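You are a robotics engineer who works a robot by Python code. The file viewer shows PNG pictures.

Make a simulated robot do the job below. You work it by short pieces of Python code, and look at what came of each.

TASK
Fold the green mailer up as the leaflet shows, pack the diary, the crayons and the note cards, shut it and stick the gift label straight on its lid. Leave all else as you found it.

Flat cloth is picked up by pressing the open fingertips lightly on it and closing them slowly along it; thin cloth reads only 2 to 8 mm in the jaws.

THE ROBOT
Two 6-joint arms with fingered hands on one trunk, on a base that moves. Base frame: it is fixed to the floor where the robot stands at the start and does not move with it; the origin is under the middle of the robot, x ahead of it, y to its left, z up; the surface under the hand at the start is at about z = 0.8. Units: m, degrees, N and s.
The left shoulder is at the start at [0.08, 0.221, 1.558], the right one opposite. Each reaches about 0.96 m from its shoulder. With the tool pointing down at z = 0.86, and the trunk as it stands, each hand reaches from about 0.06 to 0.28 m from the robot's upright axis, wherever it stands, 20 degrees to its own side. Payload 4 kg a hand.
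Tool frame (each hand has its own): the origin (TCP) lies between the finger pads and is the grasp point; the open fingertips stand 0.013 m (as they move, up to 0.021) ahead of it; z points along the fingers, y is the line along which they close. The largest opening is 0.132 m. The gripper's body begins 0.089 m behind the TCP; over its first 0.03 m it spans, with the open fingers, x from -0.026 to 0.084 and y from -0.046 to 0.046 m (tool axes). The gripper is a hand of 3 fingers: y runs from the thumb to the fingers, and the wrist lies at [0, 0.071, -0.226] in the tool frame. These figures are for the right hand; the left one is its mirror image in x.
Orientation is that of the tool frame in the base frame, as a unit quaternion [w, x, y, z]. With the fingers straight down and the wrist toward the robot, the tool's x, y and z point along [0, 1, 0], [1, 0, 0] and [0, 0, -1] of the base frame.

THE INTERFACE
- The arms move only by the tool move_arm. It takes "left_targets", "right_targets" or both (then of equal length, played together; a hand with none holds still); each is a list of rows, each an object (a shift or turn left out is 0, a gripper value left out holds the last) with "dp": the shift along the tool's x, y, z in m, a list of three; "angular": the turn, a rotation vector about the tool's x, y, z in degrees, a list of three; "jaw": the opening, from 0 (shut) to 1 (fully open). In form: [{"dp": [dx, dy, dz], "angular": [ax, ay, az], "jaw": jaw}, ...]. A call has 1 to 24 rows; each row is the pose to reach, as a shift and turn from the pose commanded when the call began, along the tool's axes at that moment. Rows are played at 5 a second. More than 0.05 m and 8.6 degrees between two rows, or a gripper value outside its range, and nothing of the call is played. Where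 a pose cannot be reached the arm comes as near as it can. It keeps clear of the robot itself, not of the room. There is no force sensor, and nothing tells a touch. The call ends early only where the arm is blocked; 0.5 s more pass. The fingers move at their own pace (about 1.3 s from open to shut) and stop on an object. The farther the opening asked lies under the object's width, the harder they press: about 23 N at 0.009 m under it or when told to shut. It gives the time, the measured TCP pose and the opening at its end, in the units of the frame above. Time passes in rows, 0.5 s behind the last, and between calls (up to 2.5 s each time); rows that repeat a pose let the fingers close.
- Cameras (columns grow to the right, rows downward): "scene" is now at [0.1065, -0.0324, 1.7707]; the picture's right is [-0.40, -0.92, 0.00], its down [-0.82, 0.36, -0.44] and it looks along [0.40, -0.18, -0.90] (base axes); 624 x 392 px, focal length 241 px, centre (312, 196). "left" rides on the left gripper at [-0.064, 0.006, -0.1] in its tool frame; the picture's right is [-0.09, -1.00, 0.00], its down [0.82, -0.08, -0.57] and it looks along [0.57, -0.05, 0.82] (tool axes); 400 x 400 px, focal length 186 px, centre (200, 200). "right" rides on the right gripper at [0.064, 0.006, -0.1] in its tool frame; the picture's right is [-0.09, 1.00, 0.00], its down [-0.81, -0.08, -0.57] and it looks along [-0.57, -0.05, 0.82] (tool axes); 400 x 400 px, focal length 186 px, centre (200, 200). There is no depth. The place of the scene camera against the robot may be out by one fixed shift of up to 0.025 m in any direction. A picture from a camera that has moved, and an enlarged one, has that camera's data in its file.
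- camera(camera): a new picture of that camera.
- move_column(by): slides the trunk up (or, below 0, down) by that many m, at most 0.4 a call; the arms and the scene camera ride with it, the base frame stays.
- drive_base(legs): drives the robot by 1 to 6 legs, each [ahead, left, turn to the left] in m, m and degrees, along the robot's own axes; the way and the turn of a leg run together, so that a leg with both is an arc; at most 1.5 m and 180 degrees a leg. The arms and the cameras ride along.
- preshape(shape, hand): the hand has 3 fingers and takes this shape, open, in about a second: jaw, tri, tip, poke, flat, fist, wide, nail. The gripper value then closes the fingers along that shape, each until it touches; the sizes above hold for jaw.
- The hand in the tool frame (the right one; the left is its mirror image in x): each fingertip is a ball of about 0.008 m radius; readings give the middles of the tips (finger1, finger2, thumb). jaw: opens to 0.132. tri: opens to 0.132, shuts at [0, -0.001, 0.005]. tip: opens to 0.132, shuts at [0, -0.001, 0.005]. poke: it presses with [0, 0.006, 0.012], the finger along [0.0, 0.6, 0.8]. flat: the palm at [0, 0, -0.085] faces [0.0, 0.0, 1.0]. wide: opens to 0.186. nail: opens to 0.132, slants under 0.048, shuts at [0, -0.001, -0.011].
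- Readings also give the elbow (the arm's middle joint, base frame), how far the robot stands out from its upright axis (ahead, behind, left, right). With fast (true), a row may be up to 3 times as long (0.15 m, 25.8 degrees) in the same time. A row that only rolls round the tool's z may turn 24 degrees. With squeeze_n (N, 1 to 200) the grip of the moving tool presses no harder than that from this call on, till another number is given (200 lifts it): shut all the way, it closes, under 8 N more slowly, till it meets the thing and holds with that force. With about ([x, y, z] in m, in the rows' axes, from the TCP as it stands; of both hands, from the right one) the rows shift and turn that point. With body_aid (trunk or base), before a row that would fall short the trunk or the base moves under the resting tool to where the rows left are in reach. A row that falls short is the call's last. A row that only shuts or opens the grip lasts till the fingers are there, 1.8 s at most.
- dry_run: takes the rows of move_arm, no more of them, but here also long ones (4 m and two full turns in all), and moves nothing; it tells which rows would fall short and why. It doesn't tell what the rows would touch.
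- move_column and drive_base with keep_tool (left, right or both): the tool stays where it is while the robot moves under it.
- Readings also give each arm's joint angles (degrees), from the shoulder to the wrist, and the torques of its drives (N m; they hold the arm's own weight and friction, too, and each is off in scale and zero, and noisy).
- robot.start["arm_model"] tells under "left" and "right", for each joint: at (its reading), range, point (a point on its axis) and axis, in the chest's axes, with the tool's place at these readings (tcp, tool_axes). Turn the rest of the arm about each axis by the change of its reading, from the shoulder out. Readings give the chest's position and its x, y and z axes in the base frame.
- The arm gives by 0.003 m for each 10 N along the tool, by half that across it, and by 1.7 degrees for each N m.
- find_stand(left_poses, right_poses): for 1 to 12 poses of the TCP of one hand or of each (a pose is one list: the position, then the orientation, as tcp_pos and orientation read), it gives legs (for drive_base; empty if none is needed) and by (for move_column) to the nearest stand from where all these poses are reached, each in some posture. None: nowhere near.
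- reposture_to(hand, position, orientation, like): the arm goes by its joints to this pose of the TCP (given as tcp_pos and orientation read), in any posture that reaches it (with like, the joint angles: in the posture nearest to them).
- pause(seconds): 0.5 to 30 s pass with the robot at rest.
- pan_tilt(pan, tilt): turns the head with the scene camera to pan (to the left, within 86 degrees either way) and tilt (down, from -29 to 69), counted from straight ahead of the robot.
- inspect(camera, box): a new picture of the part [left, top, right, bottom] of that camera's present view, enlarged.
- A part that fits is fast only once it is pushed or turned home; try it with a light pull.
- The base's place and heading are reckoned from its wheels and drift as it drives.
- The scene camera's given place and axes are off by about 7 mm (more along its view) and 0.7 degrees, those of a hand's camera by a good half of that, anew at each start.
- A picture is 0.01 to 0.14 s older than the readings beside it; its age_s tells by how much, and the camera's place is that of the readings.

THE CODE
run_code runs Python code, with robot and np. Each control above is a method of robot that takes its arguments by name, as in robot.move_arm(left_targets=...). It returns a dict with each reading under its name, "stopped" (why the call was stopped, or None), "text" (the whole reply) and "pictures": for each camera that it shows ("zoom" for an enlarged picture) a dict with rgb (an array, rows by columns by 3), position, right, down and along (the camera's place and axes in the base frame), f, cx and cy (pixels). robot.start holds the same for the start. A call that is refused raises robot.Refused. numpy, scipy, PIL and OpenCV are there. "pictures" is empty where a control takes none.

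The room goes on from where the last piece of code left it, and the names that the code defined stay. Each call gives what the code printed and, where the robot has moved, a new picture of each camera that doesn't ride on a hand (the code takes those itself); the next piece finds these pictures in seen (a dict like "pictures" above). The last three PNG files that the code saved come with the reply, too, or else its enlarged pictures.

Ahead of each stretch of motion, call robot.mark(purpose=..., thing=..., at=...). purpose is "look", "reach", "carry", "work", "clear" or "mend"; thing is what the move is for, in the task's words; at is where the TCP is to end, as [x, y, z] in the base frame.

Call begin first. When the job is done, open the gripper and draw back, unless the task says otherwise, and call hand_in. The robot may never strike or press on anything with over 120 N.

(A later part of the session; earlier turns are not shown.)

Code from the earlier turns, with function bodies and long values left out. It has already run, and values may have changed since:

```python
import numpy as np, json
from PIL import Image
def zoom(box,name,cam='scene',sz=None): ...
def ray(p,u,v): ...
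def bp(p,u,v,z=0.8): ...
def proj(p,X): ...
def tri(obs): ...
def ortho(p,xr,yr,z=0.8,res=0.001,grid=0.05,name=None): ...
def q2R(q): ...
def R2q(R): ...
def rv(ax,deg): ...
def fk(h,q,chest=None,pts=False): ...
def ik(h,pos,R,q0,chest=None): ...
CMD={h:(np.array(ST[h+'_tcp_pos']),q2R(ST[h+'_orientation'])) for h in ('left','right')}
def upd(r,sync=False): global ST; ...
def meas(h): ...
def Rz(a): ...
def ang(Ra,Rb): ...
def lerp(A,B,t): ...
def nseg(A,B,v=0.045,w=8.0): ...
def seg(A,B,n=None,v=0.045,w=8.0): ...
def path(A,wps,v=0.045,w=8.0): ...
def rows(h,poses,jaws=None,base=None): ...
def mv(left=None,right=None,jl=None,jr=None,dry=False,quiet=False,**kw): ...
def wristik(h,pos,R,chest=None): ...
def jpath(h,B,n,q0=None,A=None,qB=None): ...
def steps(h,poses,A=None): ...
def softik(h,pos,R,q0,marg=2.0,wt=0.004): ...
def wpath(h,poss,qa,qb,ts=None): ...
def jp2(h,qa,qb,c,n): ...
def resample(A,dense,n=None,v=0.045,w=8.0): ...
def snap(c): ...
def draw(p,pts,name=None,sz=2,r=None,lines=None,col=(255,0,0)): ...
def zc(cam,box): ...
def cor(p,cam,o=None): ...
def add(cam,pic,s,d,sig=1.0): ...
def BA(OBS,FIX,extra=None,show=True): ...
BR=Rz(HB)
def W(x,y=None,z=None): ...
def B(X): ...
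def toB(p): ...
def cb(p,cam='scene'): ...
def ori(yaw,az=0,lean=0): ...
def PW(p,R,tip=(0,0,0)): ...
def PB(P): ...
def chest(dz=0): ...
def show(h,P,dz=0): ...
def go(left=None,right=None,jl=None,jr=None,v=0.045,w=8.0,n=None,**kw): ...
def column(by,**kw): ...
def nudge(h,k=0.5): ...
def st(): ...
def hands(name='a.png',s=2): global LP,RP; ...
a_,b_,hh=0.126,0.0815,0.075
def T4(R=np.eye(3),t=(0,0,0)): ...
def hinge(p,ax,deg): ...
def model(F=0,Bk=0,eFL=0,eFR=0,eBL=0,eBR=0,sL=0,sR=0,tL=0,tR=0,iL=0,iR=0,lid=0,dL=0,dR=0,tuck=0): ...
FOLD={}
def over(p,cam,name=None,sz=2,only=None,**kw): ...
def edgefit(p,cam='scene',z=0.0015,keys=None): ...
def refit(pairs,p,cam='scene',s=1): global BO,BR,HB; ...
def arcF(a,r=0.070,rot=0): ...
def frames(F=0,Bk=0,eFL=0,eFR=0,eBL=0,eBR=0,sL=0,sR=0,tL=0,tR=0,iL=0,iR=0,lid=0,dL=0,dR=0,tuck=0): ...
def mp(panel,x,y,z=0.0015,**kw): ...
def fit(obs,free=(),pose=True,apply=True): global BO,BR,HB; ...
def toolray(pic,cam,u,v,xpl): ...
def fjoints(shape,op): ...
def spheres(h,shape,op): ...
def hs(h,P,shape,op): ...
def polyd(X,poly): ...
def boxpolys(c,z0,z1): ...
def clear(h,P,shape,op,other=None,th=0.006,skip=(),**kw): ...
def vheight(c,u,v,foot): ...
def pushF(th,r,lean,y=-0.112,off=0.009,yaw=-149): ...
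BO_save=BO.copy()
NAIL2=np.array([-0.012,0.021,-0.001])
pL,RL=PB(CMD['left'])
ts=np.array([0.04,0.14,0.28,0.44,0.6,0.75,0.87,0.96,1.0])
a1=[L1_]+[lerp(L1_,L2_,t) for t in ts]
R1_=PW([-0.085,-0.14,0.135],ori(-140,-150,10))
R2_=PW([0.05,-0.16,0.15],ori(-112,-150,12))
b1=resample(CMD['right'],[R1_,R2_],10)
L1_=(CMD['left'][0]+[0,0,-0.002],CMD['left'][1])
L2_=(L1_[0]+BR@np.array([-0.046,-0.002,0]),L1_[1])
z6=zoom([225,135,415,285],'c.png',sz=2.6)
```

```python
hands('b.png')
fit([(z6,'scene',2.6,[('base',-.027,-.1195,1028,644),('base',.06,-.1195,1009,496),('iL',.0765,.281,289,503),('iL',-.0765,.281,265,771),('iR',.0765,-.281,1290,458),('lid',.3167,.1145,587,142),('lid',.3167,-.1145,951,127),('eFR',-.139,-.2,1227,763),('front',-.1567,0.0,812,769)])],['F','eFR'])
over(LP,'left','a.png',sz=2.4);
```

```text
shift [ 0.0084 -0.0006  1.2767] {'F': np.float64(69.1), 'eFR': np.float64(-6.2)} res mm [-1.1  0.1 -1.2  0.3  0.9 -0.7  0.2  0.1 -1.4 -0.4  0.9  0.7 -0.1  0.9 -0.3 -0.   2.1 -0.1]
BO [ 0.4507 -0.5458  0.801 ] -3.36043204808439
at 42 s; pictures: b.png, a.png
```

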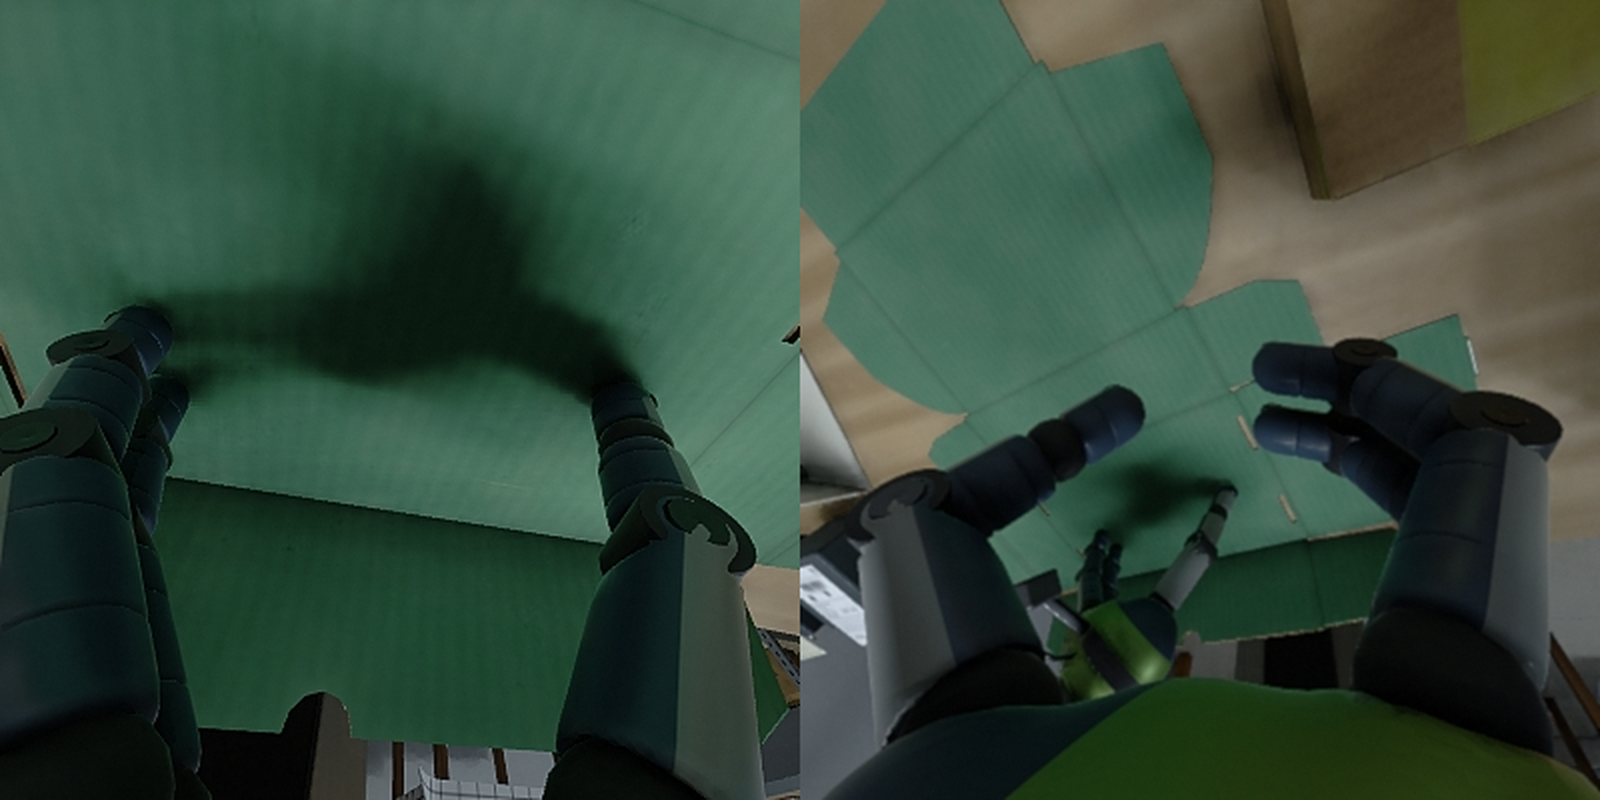

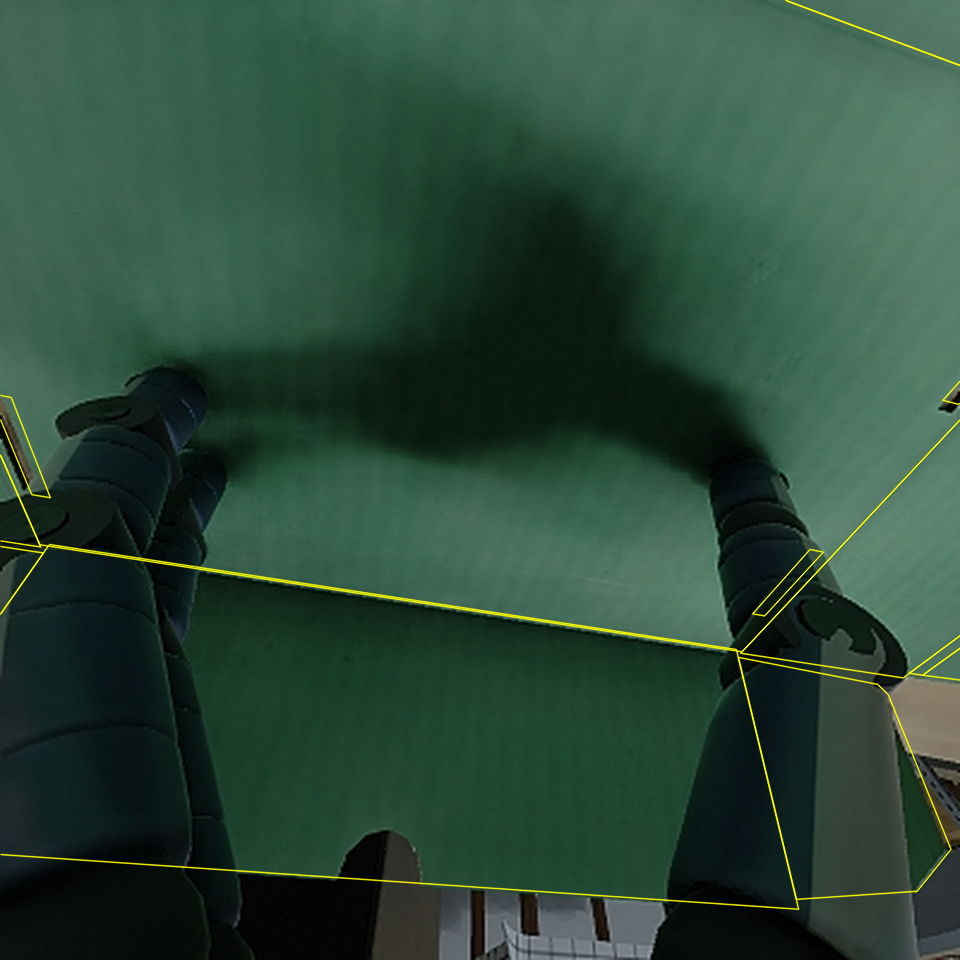

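```python
def level(R,a,b):
    d=R@(np.array(a)-np.array(b)); ax=np.cross(d,[0,0,1]); th=np.degrees(np.arcsin(d[2]/np.linalg.norm(d)))
    return rv(ax,-th)@R
TH_O=np.array([0,-0.075,0.004]); FN_L=np.array([0.012,0.074,0.005])
def holdL(x,y,yaw,lean,z,az=180):
    R=level(ori(yaw,az,lean),FN_L,TH_O); return PW([x,y,z],R,(FN_L+TH_O)/2)
HL=holdL(0.012,0.005,96,29,0.0095)
print(clear('left',HL,'jaw',0.132,th=0.012,Bk=100)); show('left',HL,-0.17); show('left',CMD['left'],-0.17); show('right',CMD['right'],-0.17)
R0_=ori(-108,-120,9); TP=PW([0.329,-0.11,0],R0_,NAIL2); show('right',TP,-0.17)
print(clear('right',TP,'nail',0.033,th=0.012))
robot.mark(purpose='reach',thing='the green mailer, lid and back wall',at=CMD['right'][0].tolist())
r=column(-0.17,keep_tool='both'); print(r['text'])
```

```text
['base-thtip -1', 'base-f2tip -0', 'base-thdist 7', 'lid-cam 10', 'table-thtip 0']
left [0.0151 0.0055 0.0163] [[-35, -7, 124, 12, -74, 124]]
left [-0.0193 -0.0016  0.0087] [[-27, 2, 118, 30, -93, 137], [-27, 2, 118, -150, 93, -43]]
right [ 0.148  -0.1598  0.15  ] [[5, 24, 112, 47, -105, 129], [5, 24, 112, -133, 105, -51]]
right [ 0.3468 -0.0938  0.0026] [[-3, 61, 17, 50, -68, 91], [-3, 66, 7, -128, 64, -93], [-3, 61, 17, -130, 68, -88]]
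['lid-f2tip 5', 'lid-f2dist 7', 'tuck-f2tip 1', 'tuck-f1tip 6', 'tuck-thtip 7', 'dR-f2tip 10', 'dR-f2dist 11', 'table-f2tip 1']
left [ 0.0024 -0.0016  0.0055]
right [-0.     -0.0002  0.0011]
time_s: 45.6
left_tcp_pos: [0.4337, -0.5479, 0.8152]
left_orientation: [0.0, -0.037, 0.999, 0.001]
left_opening: 0.1314
left_shape: jaw
left_fingertips: [[-0.0114, 0.0733, 0.0043], [0.0128, 0.0739, 0.006], [0.0, -0.0752, 0.004]]
left_joint angles: [-27.6, 2.2, 0.0, 119.2, 30.4, -93.4, 137.5]
left_joint torques: [-0.68, 3.99, -1.42, 4.3, 0.42, -0.65, 0.28]
left_elbow: [0.1658, -0.3056, 0.8945]
right_tcp_pos: [0.5891, -0.7142, 0.9521]
right_orientation: [-0.066, 0.967, -0.232, 0.083]
right_opening: 0.0329
right_shape: nail
right_fingertips: [[0.0118, 0.0246, -0.0111], [-0.012, 0.0251, -0.0108], [-0.0008, -0.0252, -0.0124]]
right_joint angles: [4.6, 23.1, 0.0, 113.8, 46.9, -105.1, 129.5]
right_joint torques: [0.88, 16.33, -2.68, 7.24, 0.19, 0.53, -0.04]
right_elbow: [0.2549, -0.7483, 0.9424]
trunk travel left (down, up): [-0.521, 0.319]
robot x, y, heading: [0.0186, -0.4815, -6.2]
stands out: [0.651, 0.29, 0.317, 0.316]
chest position: [0.0223, -0.4862, 1.2684]
chest axes: [[0.9943, -0.1066, -0.002], [0.1066, 0.9943, 0.0005], [0.0019, -0.0007, 1.0]]
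head pan, tilt: [-0.1, 62.0]
at 46 s; pictures: scene
```

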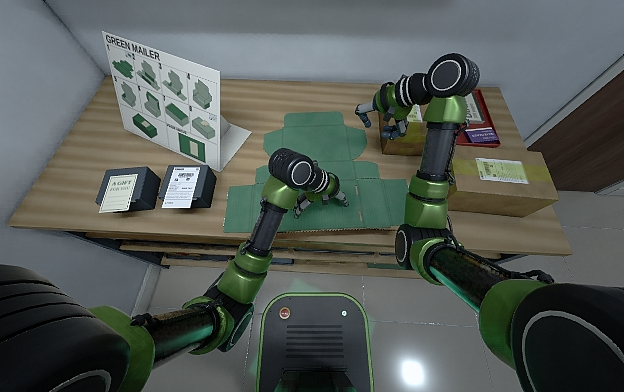

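```python
R0_=ori(-118,-128,10)
TP=PW([0.330,-0.11,0],R0_,NAIL2); show('right',TP)
Th=PW([0.329,-0.122,0.012],R0_,NAIL2); Tm=PW([0.26,-0.135,0.07],ori(-116,-135,11),NAIL2)
b1=resample(CMD['right'],[Tm,Th],9)
HLu=holdL(0.012,0.005,96,29,0.020)
Lu=(CMD['left'][0]+[0,0,0.016],CMD['left'][1])
a1=[Lu]+seg(Lu,HLu,6)
for b in b1: print(clear('right',b,'nail',0.033))
robot.mark(purpose='reach',thing='the green mailer, lid and back wall',at=Th[0].tolist())
mv(a1,b1,dry=True); mv(a1,b1); st(); hands()
over(RP,'right','b.png',sz=2.6)
z6=zoom([215,100,425,245],'c.png',sz=2.6); over(z6,'scene','c.png',sz=2.6);
```

```text
right [ 0.3503 -0.0972  0.003 ] [[-3, 53, 34, 47, -66, 105], [-3, 53, 34, -133, 66, -75]]
[]
[]
[]
[]
[]
[]
[]
[]
[]
every row is in reach
left fingertips at the last pose, as now bent (base frame): [[0.477, -0.467, 0.833], [0.456, -0.467, 0.82], [0.471, -0.616, 0.821]]
right fingertips at the last pose, as now bent (base frame): [[0.789, -0.705, 0.824], [0.769, -0.692, 0.823], [0.804, -0.657, 0.833]]
left pos [ 0.4674 -0.5428  0.8278] err [ 0.0013 -0.0016 -0.    ] angerr 0.3 open 0.1314 q [-35.8, -6.2, 0.0, 126.2, 11.3, -75.6, 124.5]
right pos [ 0.7921 -0.6776  0.817 ] err [-0.001  -0.0023  0.001 ] angerr 0.1 open 0.0329 q [-1.6, 49.6, 0.0, 42.7, 45.5, -70.0, 108.8]
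left B [0.0165 0.004  0.0268] tips [[-0.0123, 0.0734, 0.0049], [0.0123, 0.0728, 0.0049], [0.0, -0.0752, 0.004]] tq [-0.33, 5.37, -2.0, 8.11, 0.3, 0.64, 0.0]
right B [ 0.3485 -0.1115  0.016 ] tips [[0.0118, 0.0246, -0.0111], [-0.012, 0.0251, -0.0108], [-0.0008, -0.0252, -0.0124]] tq [1.23, 24.8, -2.82, 9.16, 0.32, 0.26, -0.05]
at 48 s; pictures: scene, a.png, b.png, c.png
```

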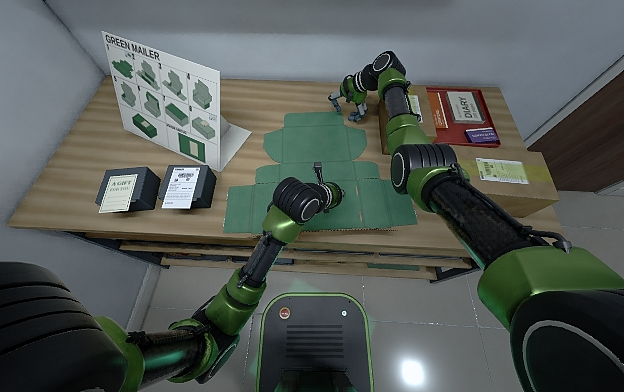

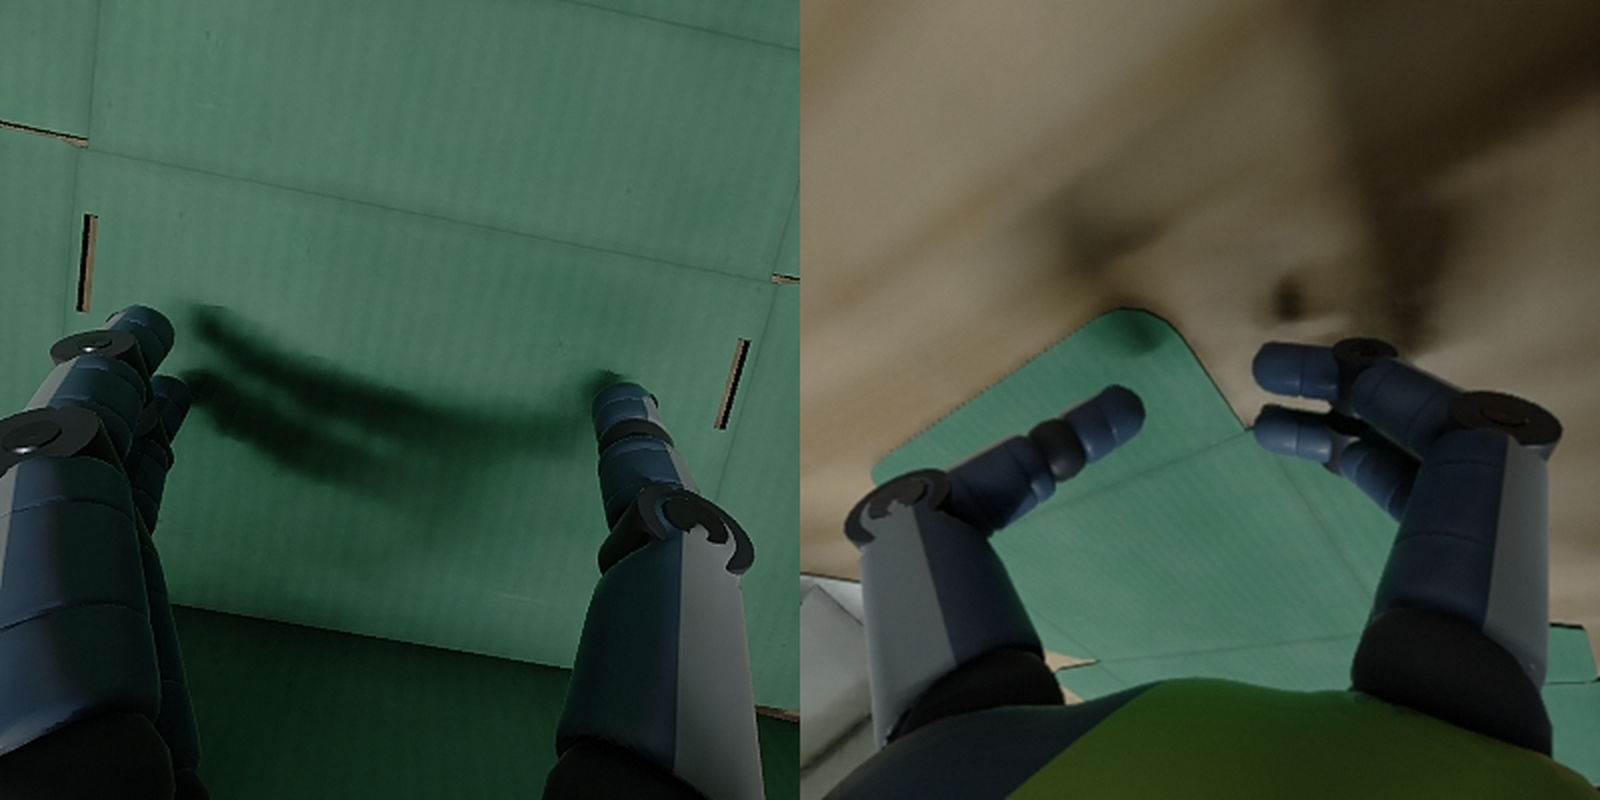

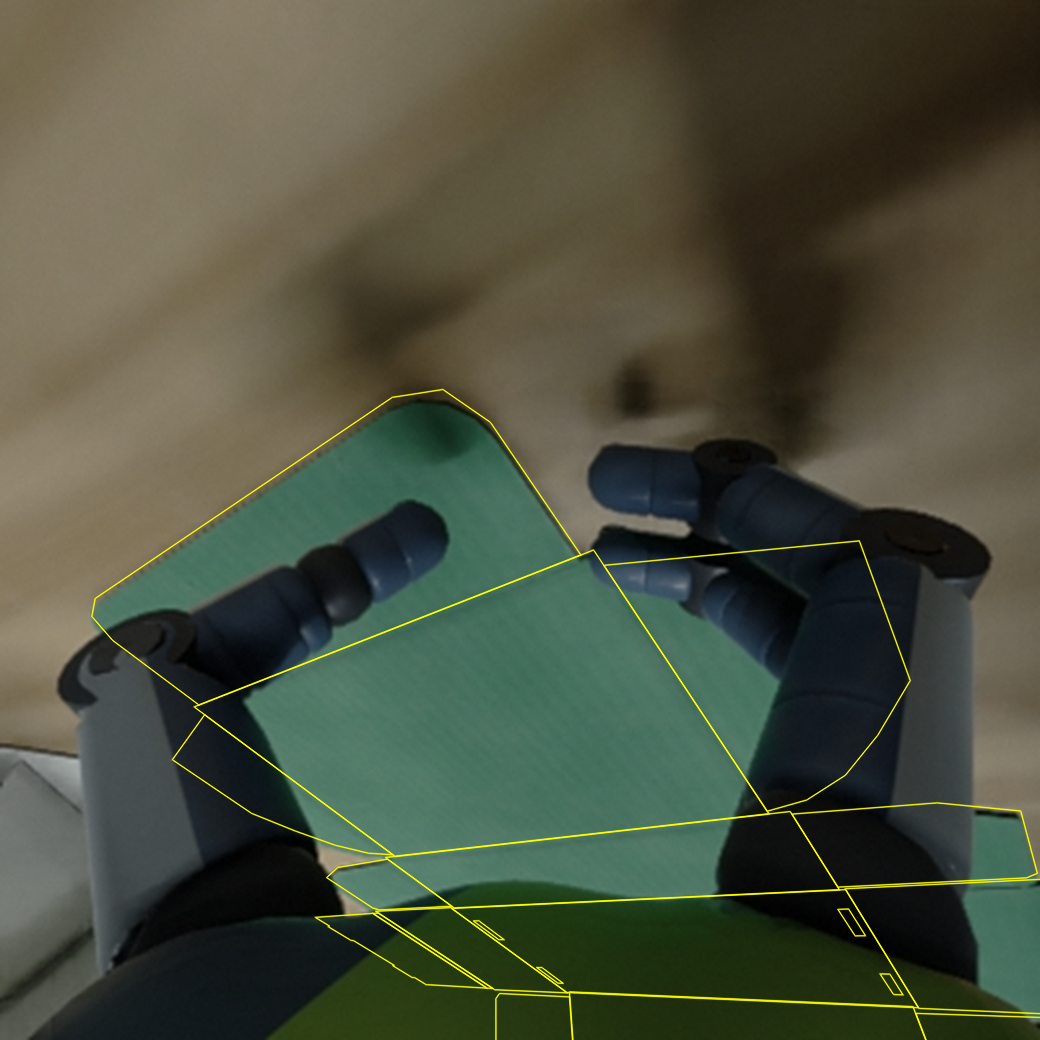

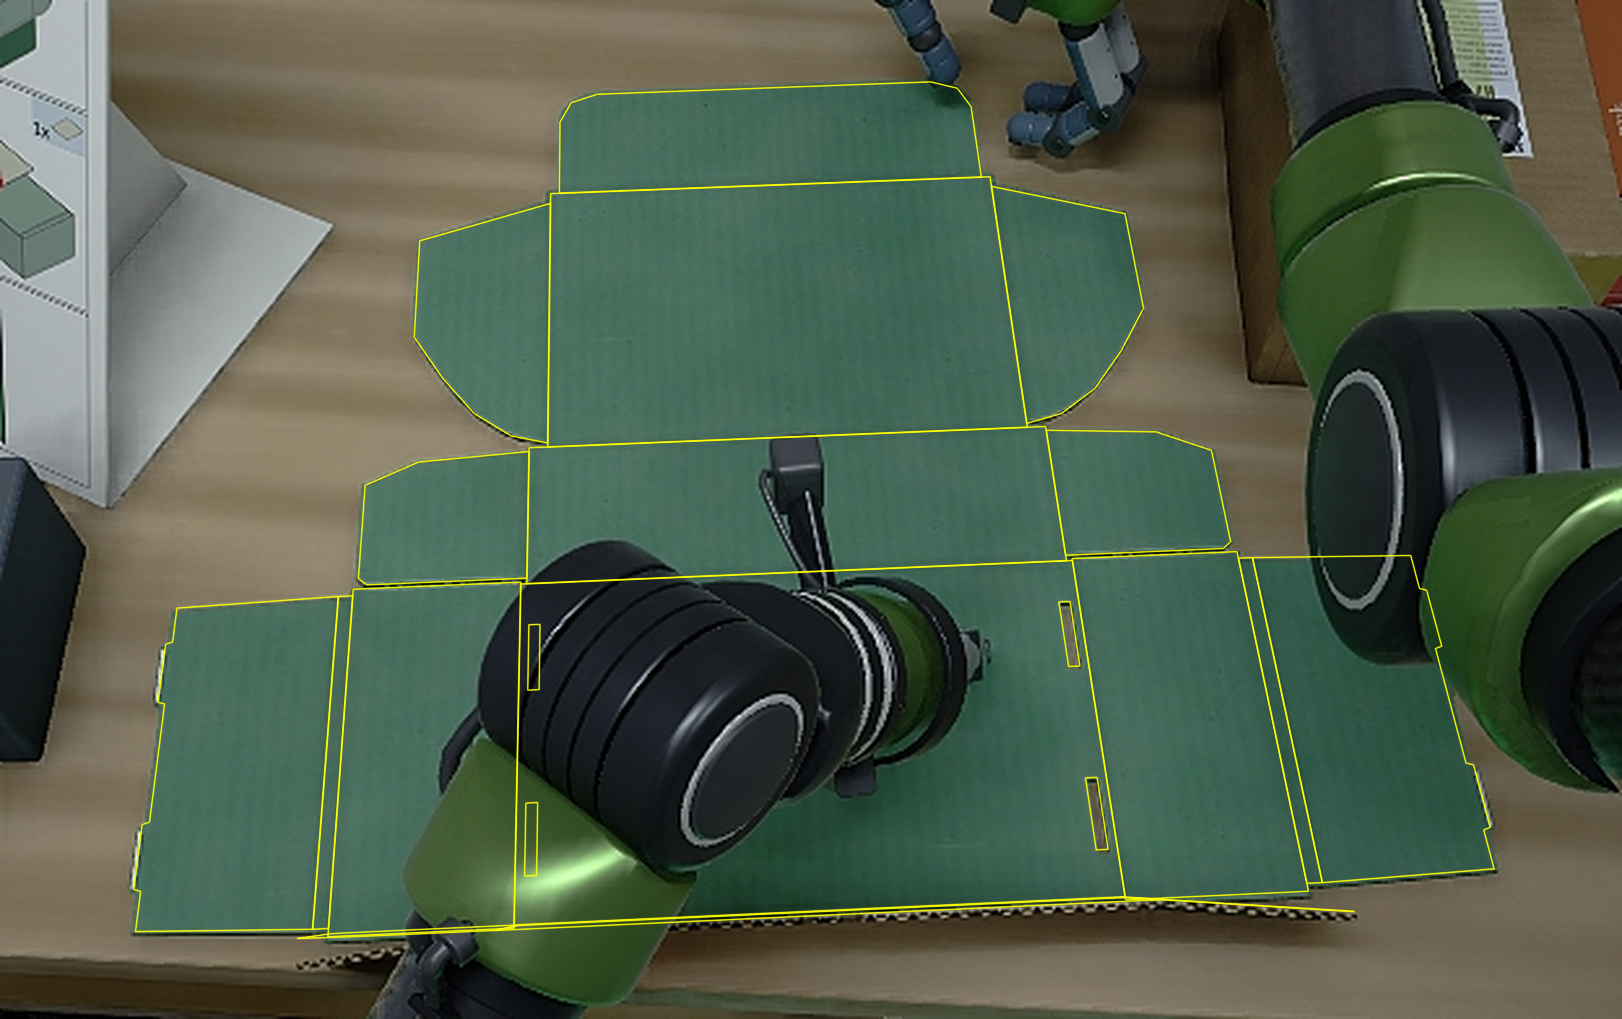

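```python
FOLD['eFL']=-14
nudge('left',0.7); nudge('right',0.7)
HL=holdL(0.012,0.005,96,29,0.003)
T1=PW([0.331,-0.119,0.002],R0_,NAIL2); T2=PW([0.331,-0.118,-0.0048],R0_,NAIL2); T3=PW([0.333,-0.1055,-0.0048],R0_,NAIL2)
robot.mark(purpose='work',thing='the green mailer, lid and back wall',at=T3[0].tolist())
mv(seg(CMD['left'],HL,4),seg(CMD['right'],T1,2)+seg(T1,T2,2)); st()
zq=zc('right',[200,175,280,255]); Image.fromarray(zq['rgb']).resize((900,900),Image.LANCZOS).save('b.png')
z7=zoom([320,85,400,135],'c.png',sz=2)
```

```text
left pos [ 0.4658 -0.5423  0.8179] err [-0.0003 -0.0011  0.0071] angerr 0.5 open 0.1313 q [-36.1, -7.4, 0.0, 125.1, 11.0, -72.9, 124.0]
right pos [ 0.7962 -0.6708  0.8017] err [0.0009 0.0007 0.0025] angerr 0.2 open 0.033 q [-2.2, 51.4, 0.0, 36.2, 46.6, -66.4, 105.6]
left B [0.0149 0.0044 0.0169] tips [[-0.0123, 0.0734, 0.0049], [0.0127, 0.0738, 0.005], [0.0, -0.0752, 0.004]] tq [-1.33, -1.61, -1.63, 1.73, 0.81, -1.62, 0.79]
right B [ 0.3522 -0.1045  0.0007] tips [[0.0118, 0.0246, -0.0111], [-0.012, 0.0251, -0.0108], [-0.0008, -0.0252, -0.0124]] tq [0.06, 24.53, -2.97, 8.09, 0.38, 0.13, 0.08]
at 49 s; pictures: scene, b.png, c.png
```

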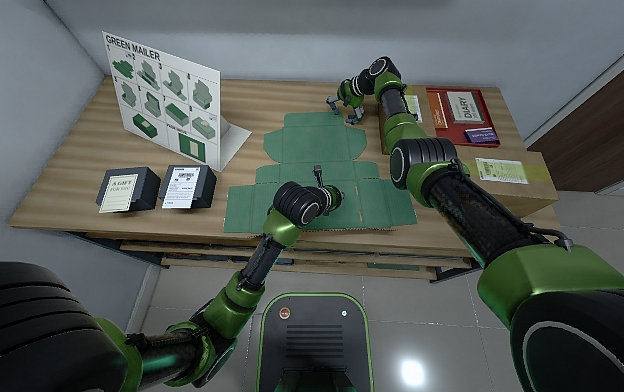

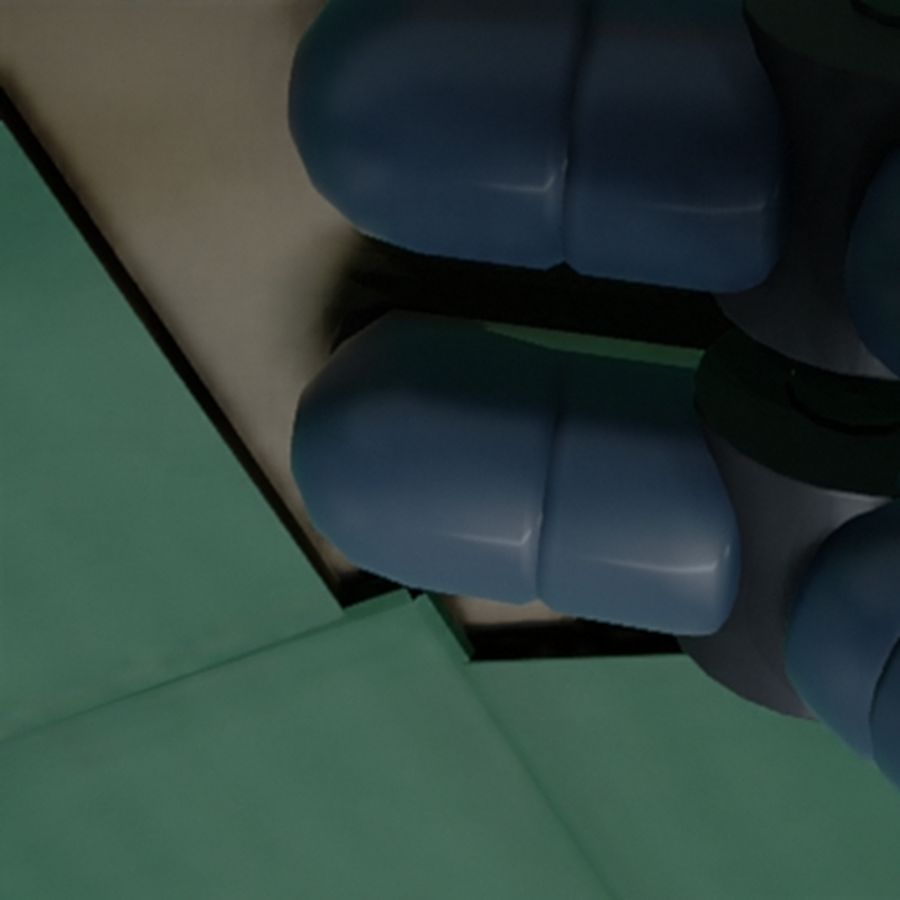

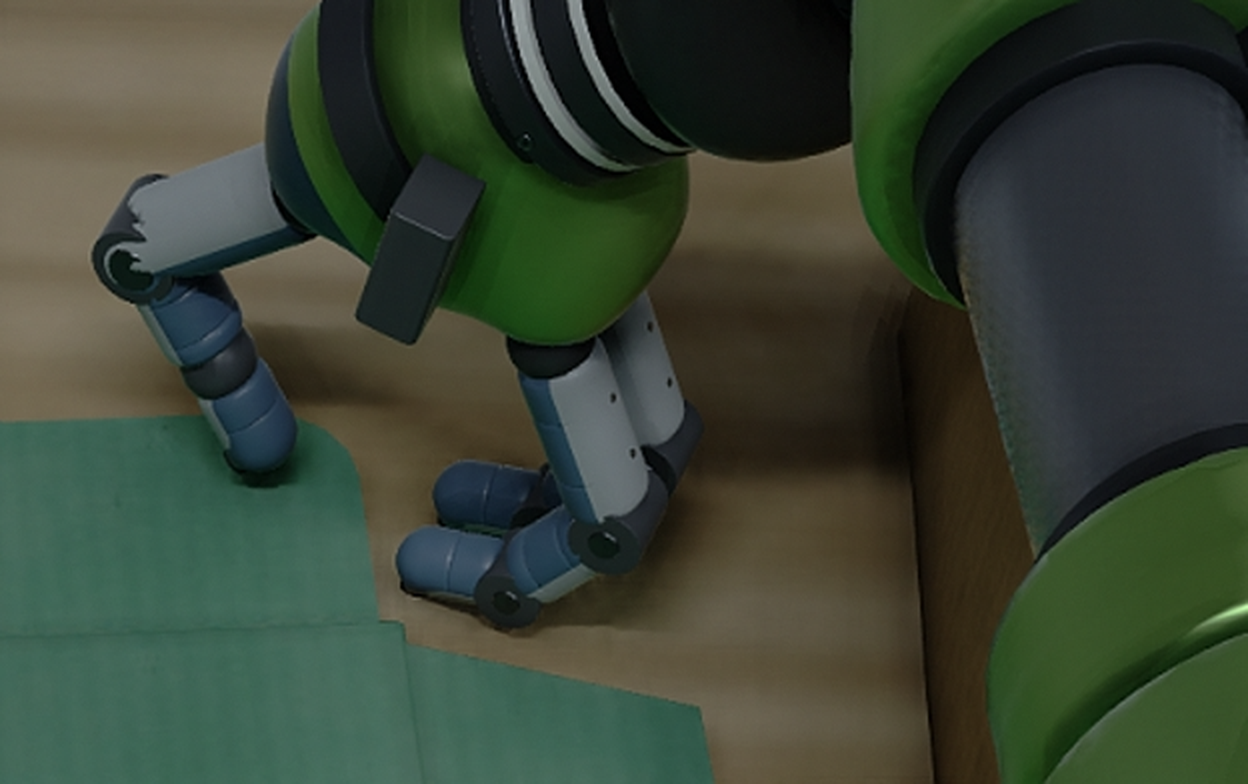

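```python
T2=PW([0.331,-0.118,-0.007],R0_,NAIL2); T3=PW([0.333,-0.1065,-0.007],R0_,NAIL2)
mv(None,[T2]+seg(T2,T3,4)); st()
zq=zc('right',[200,175,280,255]); Image.fromarray(zq['rgb']).resize((900,900),Image.LANCZOS).save('b.png')
z7=zoom([320,85,400,135],'c.png',sz=2)
z6=zoom([215,100,425,245],'a.png',sz=2.6); over(z6,'scene','a.png',sz=2.6);
```

```text
right pos [ 0.7993 -0.6634  0.8006] err [ 0.0013 -0.0033  0.0036] angerr 0.4 open 0.0344 q [-3.0, 53.3, 0.0, 32.6, 46.7, -64.8, 104.9]
left B [0.0146 0.0041 0.0169] tips [[-0.0123, 0.0734, 0.0049], [0.012, 0.075, 0.0048], [0.0, -0.0752, 0.004]] tq [-1.51, -1.64, -1.02, 1.85, 1.02, -1.52, 0.69]
right B [ 0.3549 -0.0969 -0.0004] tips [[0.0118, 0.0246, -0.0111], [-0.0115, 0.0263, -0.0115], [-0.0008, -0.0252, -0.0124]] tq [-2.94, 20.46, -2.33, 5.46, 0.99, 0.11, 0.21]
at 51 s; pictures: scene, b.png, c.png, a.png
```

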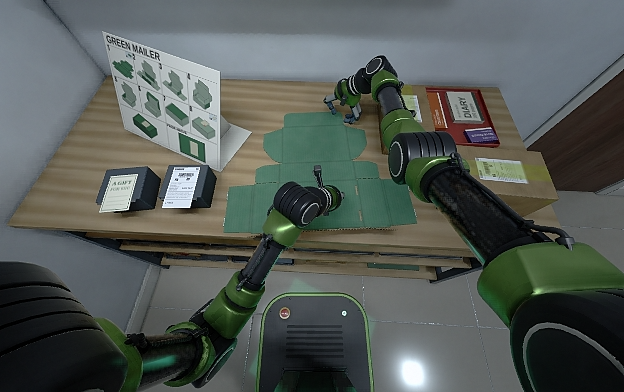

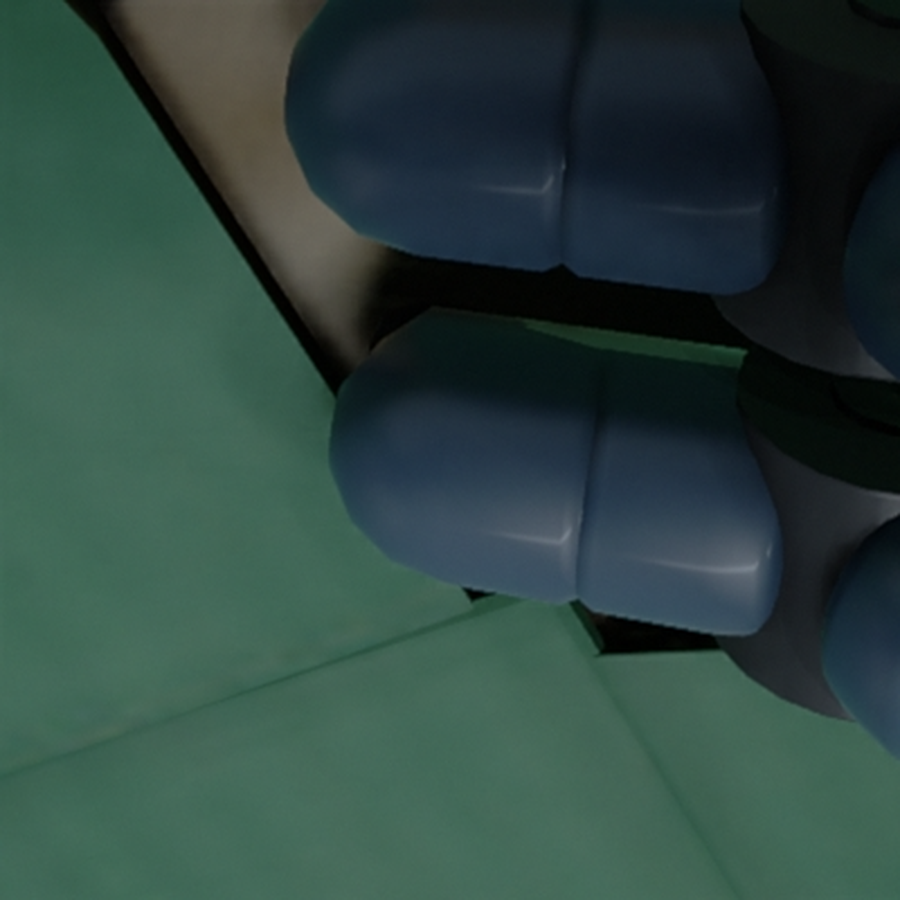

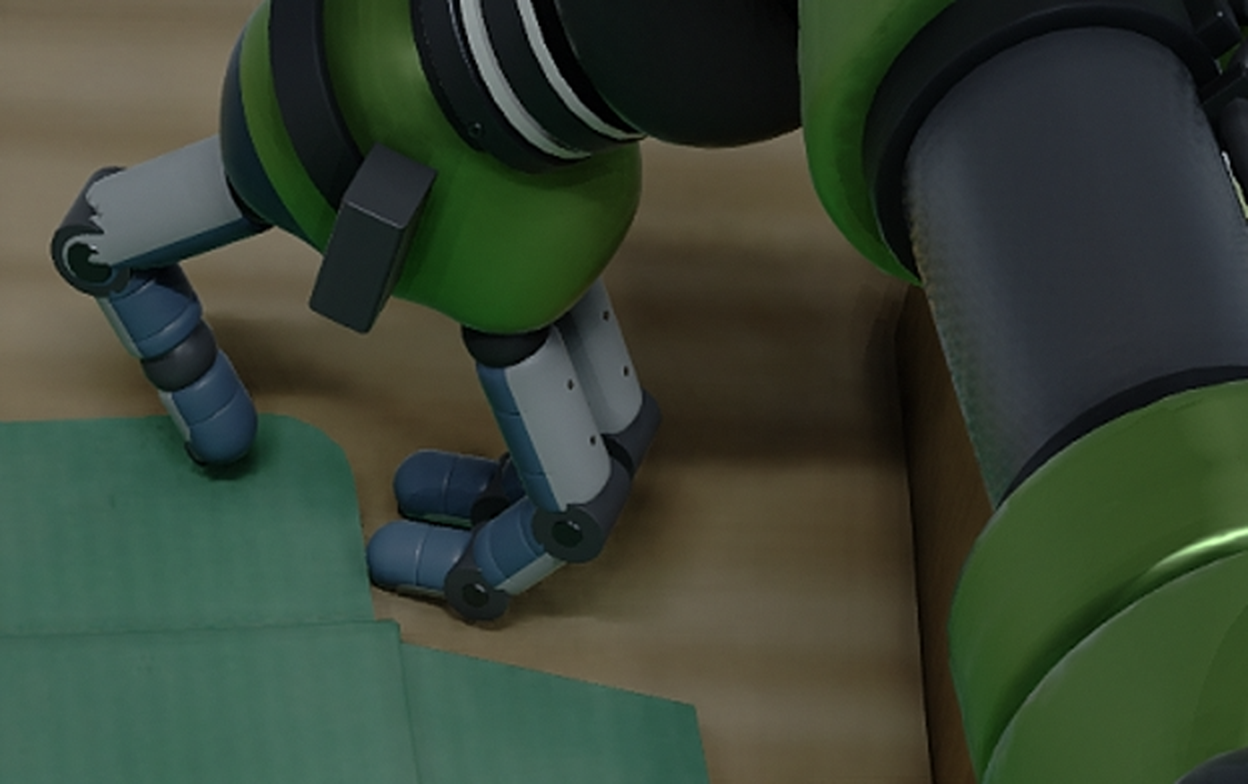

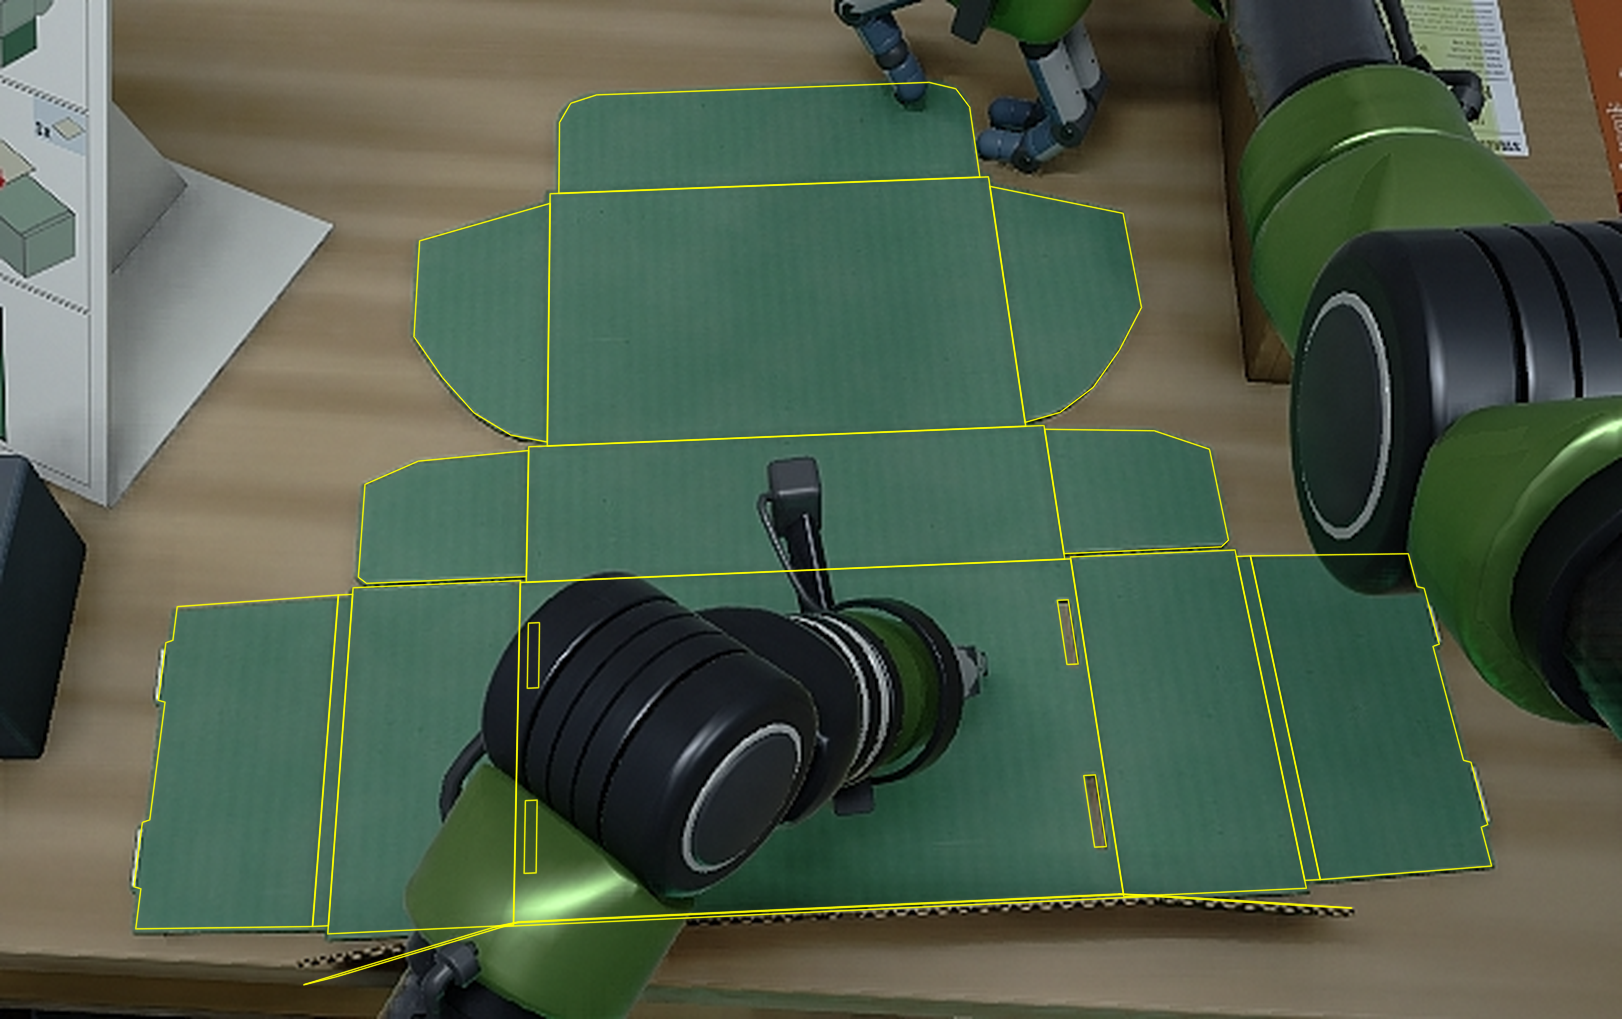

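```python
FOLD['eFL']=-7
def arcB(th,y,r=0.2515,roll=None,z0=-0.003):
    t=np.radians(th); return PW([b_+r*np.cos(t),y,z0+r*np.sin(t)],rv([0,-1,0],th if roll is None else roll)@R0_,NAIL2)
T4_=PW([0.3335,-0.1035,-0.007],R0_,NAIL2)
mv(None,seg(T3,T4_,2)); st()
zq=zc('right',[200,175,280,255]); Image.fromarray(zq['rgb']).resize((900,900),Image.LANCZOS).save('b.png')
pp=[arcB(t,-0.1035) for t in (0,0.7,2,4,7)]
robot.mark(purpose='work',thing='the green mailer, lid and back wall',at=pp[-1][0].tolist())
mv(None,pp); st()
zq=zc('right',[200,175,280,255]); Image.fromarray(zq['rgb']).resize((900,900),Image.LANCZOS).save('c.png')
z6=zoom([215,80,425,245],'a.png',sz=2.6); over(z6,'scene','a.png',sz=2.6,Bk=7);
```

```text
right pos [ 0.8004 -0.6595  0.8024] err [ 0.0018 -0.0024  0.0054] angerr 0.4 open 0.0325 q [-3.3, 53.6, 0.0, 32.2, 46.6, -64.4, 105.0]
left B [0.0141 0.004  0.0163] tips [[-0.0123, 0.0734, 0.0049], [0.0121, 0.0763, 0.005], [0.0008, -0.0766, 0.004]] tq [-1.94, -0.65, -1.17, 2.23, 0.6, -1.22, 0.54]
right B [ 0.3557 -0.093   0.0014] tips [[0.0118, 0.0246, -0.0111], [-0.0115, 0.025, -0.0101], [-0.0008, -0.0252, -0.0124]] tq [-3.03, 19.88, -2.51, 6.05, 1.08, -0.22, 0.34]
right pos [ 0.7957 -0.6565  0.8344] err [-0.0001  0.0005  0.0003] angerr 0.2 open 0.033 q [-3.3, 43.7, 0.0, 54.8, 45.1, -68.2, 109.2]
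left B [0.014  0.0045 0.0163] tips [[-0.0123, 0.0734, 0.0049], [0.0121, 0.0763, 0.005], [0.0008, -0.0766, 0.004]] tq [-1.19, 0.13, -1.73, 2.42, 0.65, -0.91, 0.38]
right B [ 0.3509 -0.0903  0.0334] tips [[0.0118, 0.0246, -0.0111], [-0.0119, 0.0247, -0.0109], [-0.0008, -0.0252, -0.0124]] tq [-1.86, 25.05, -2.7, 9.24, 1.0, 0.06, 0.18]
at 54 s; pictures: scene, b.png, c.png, a.png
```

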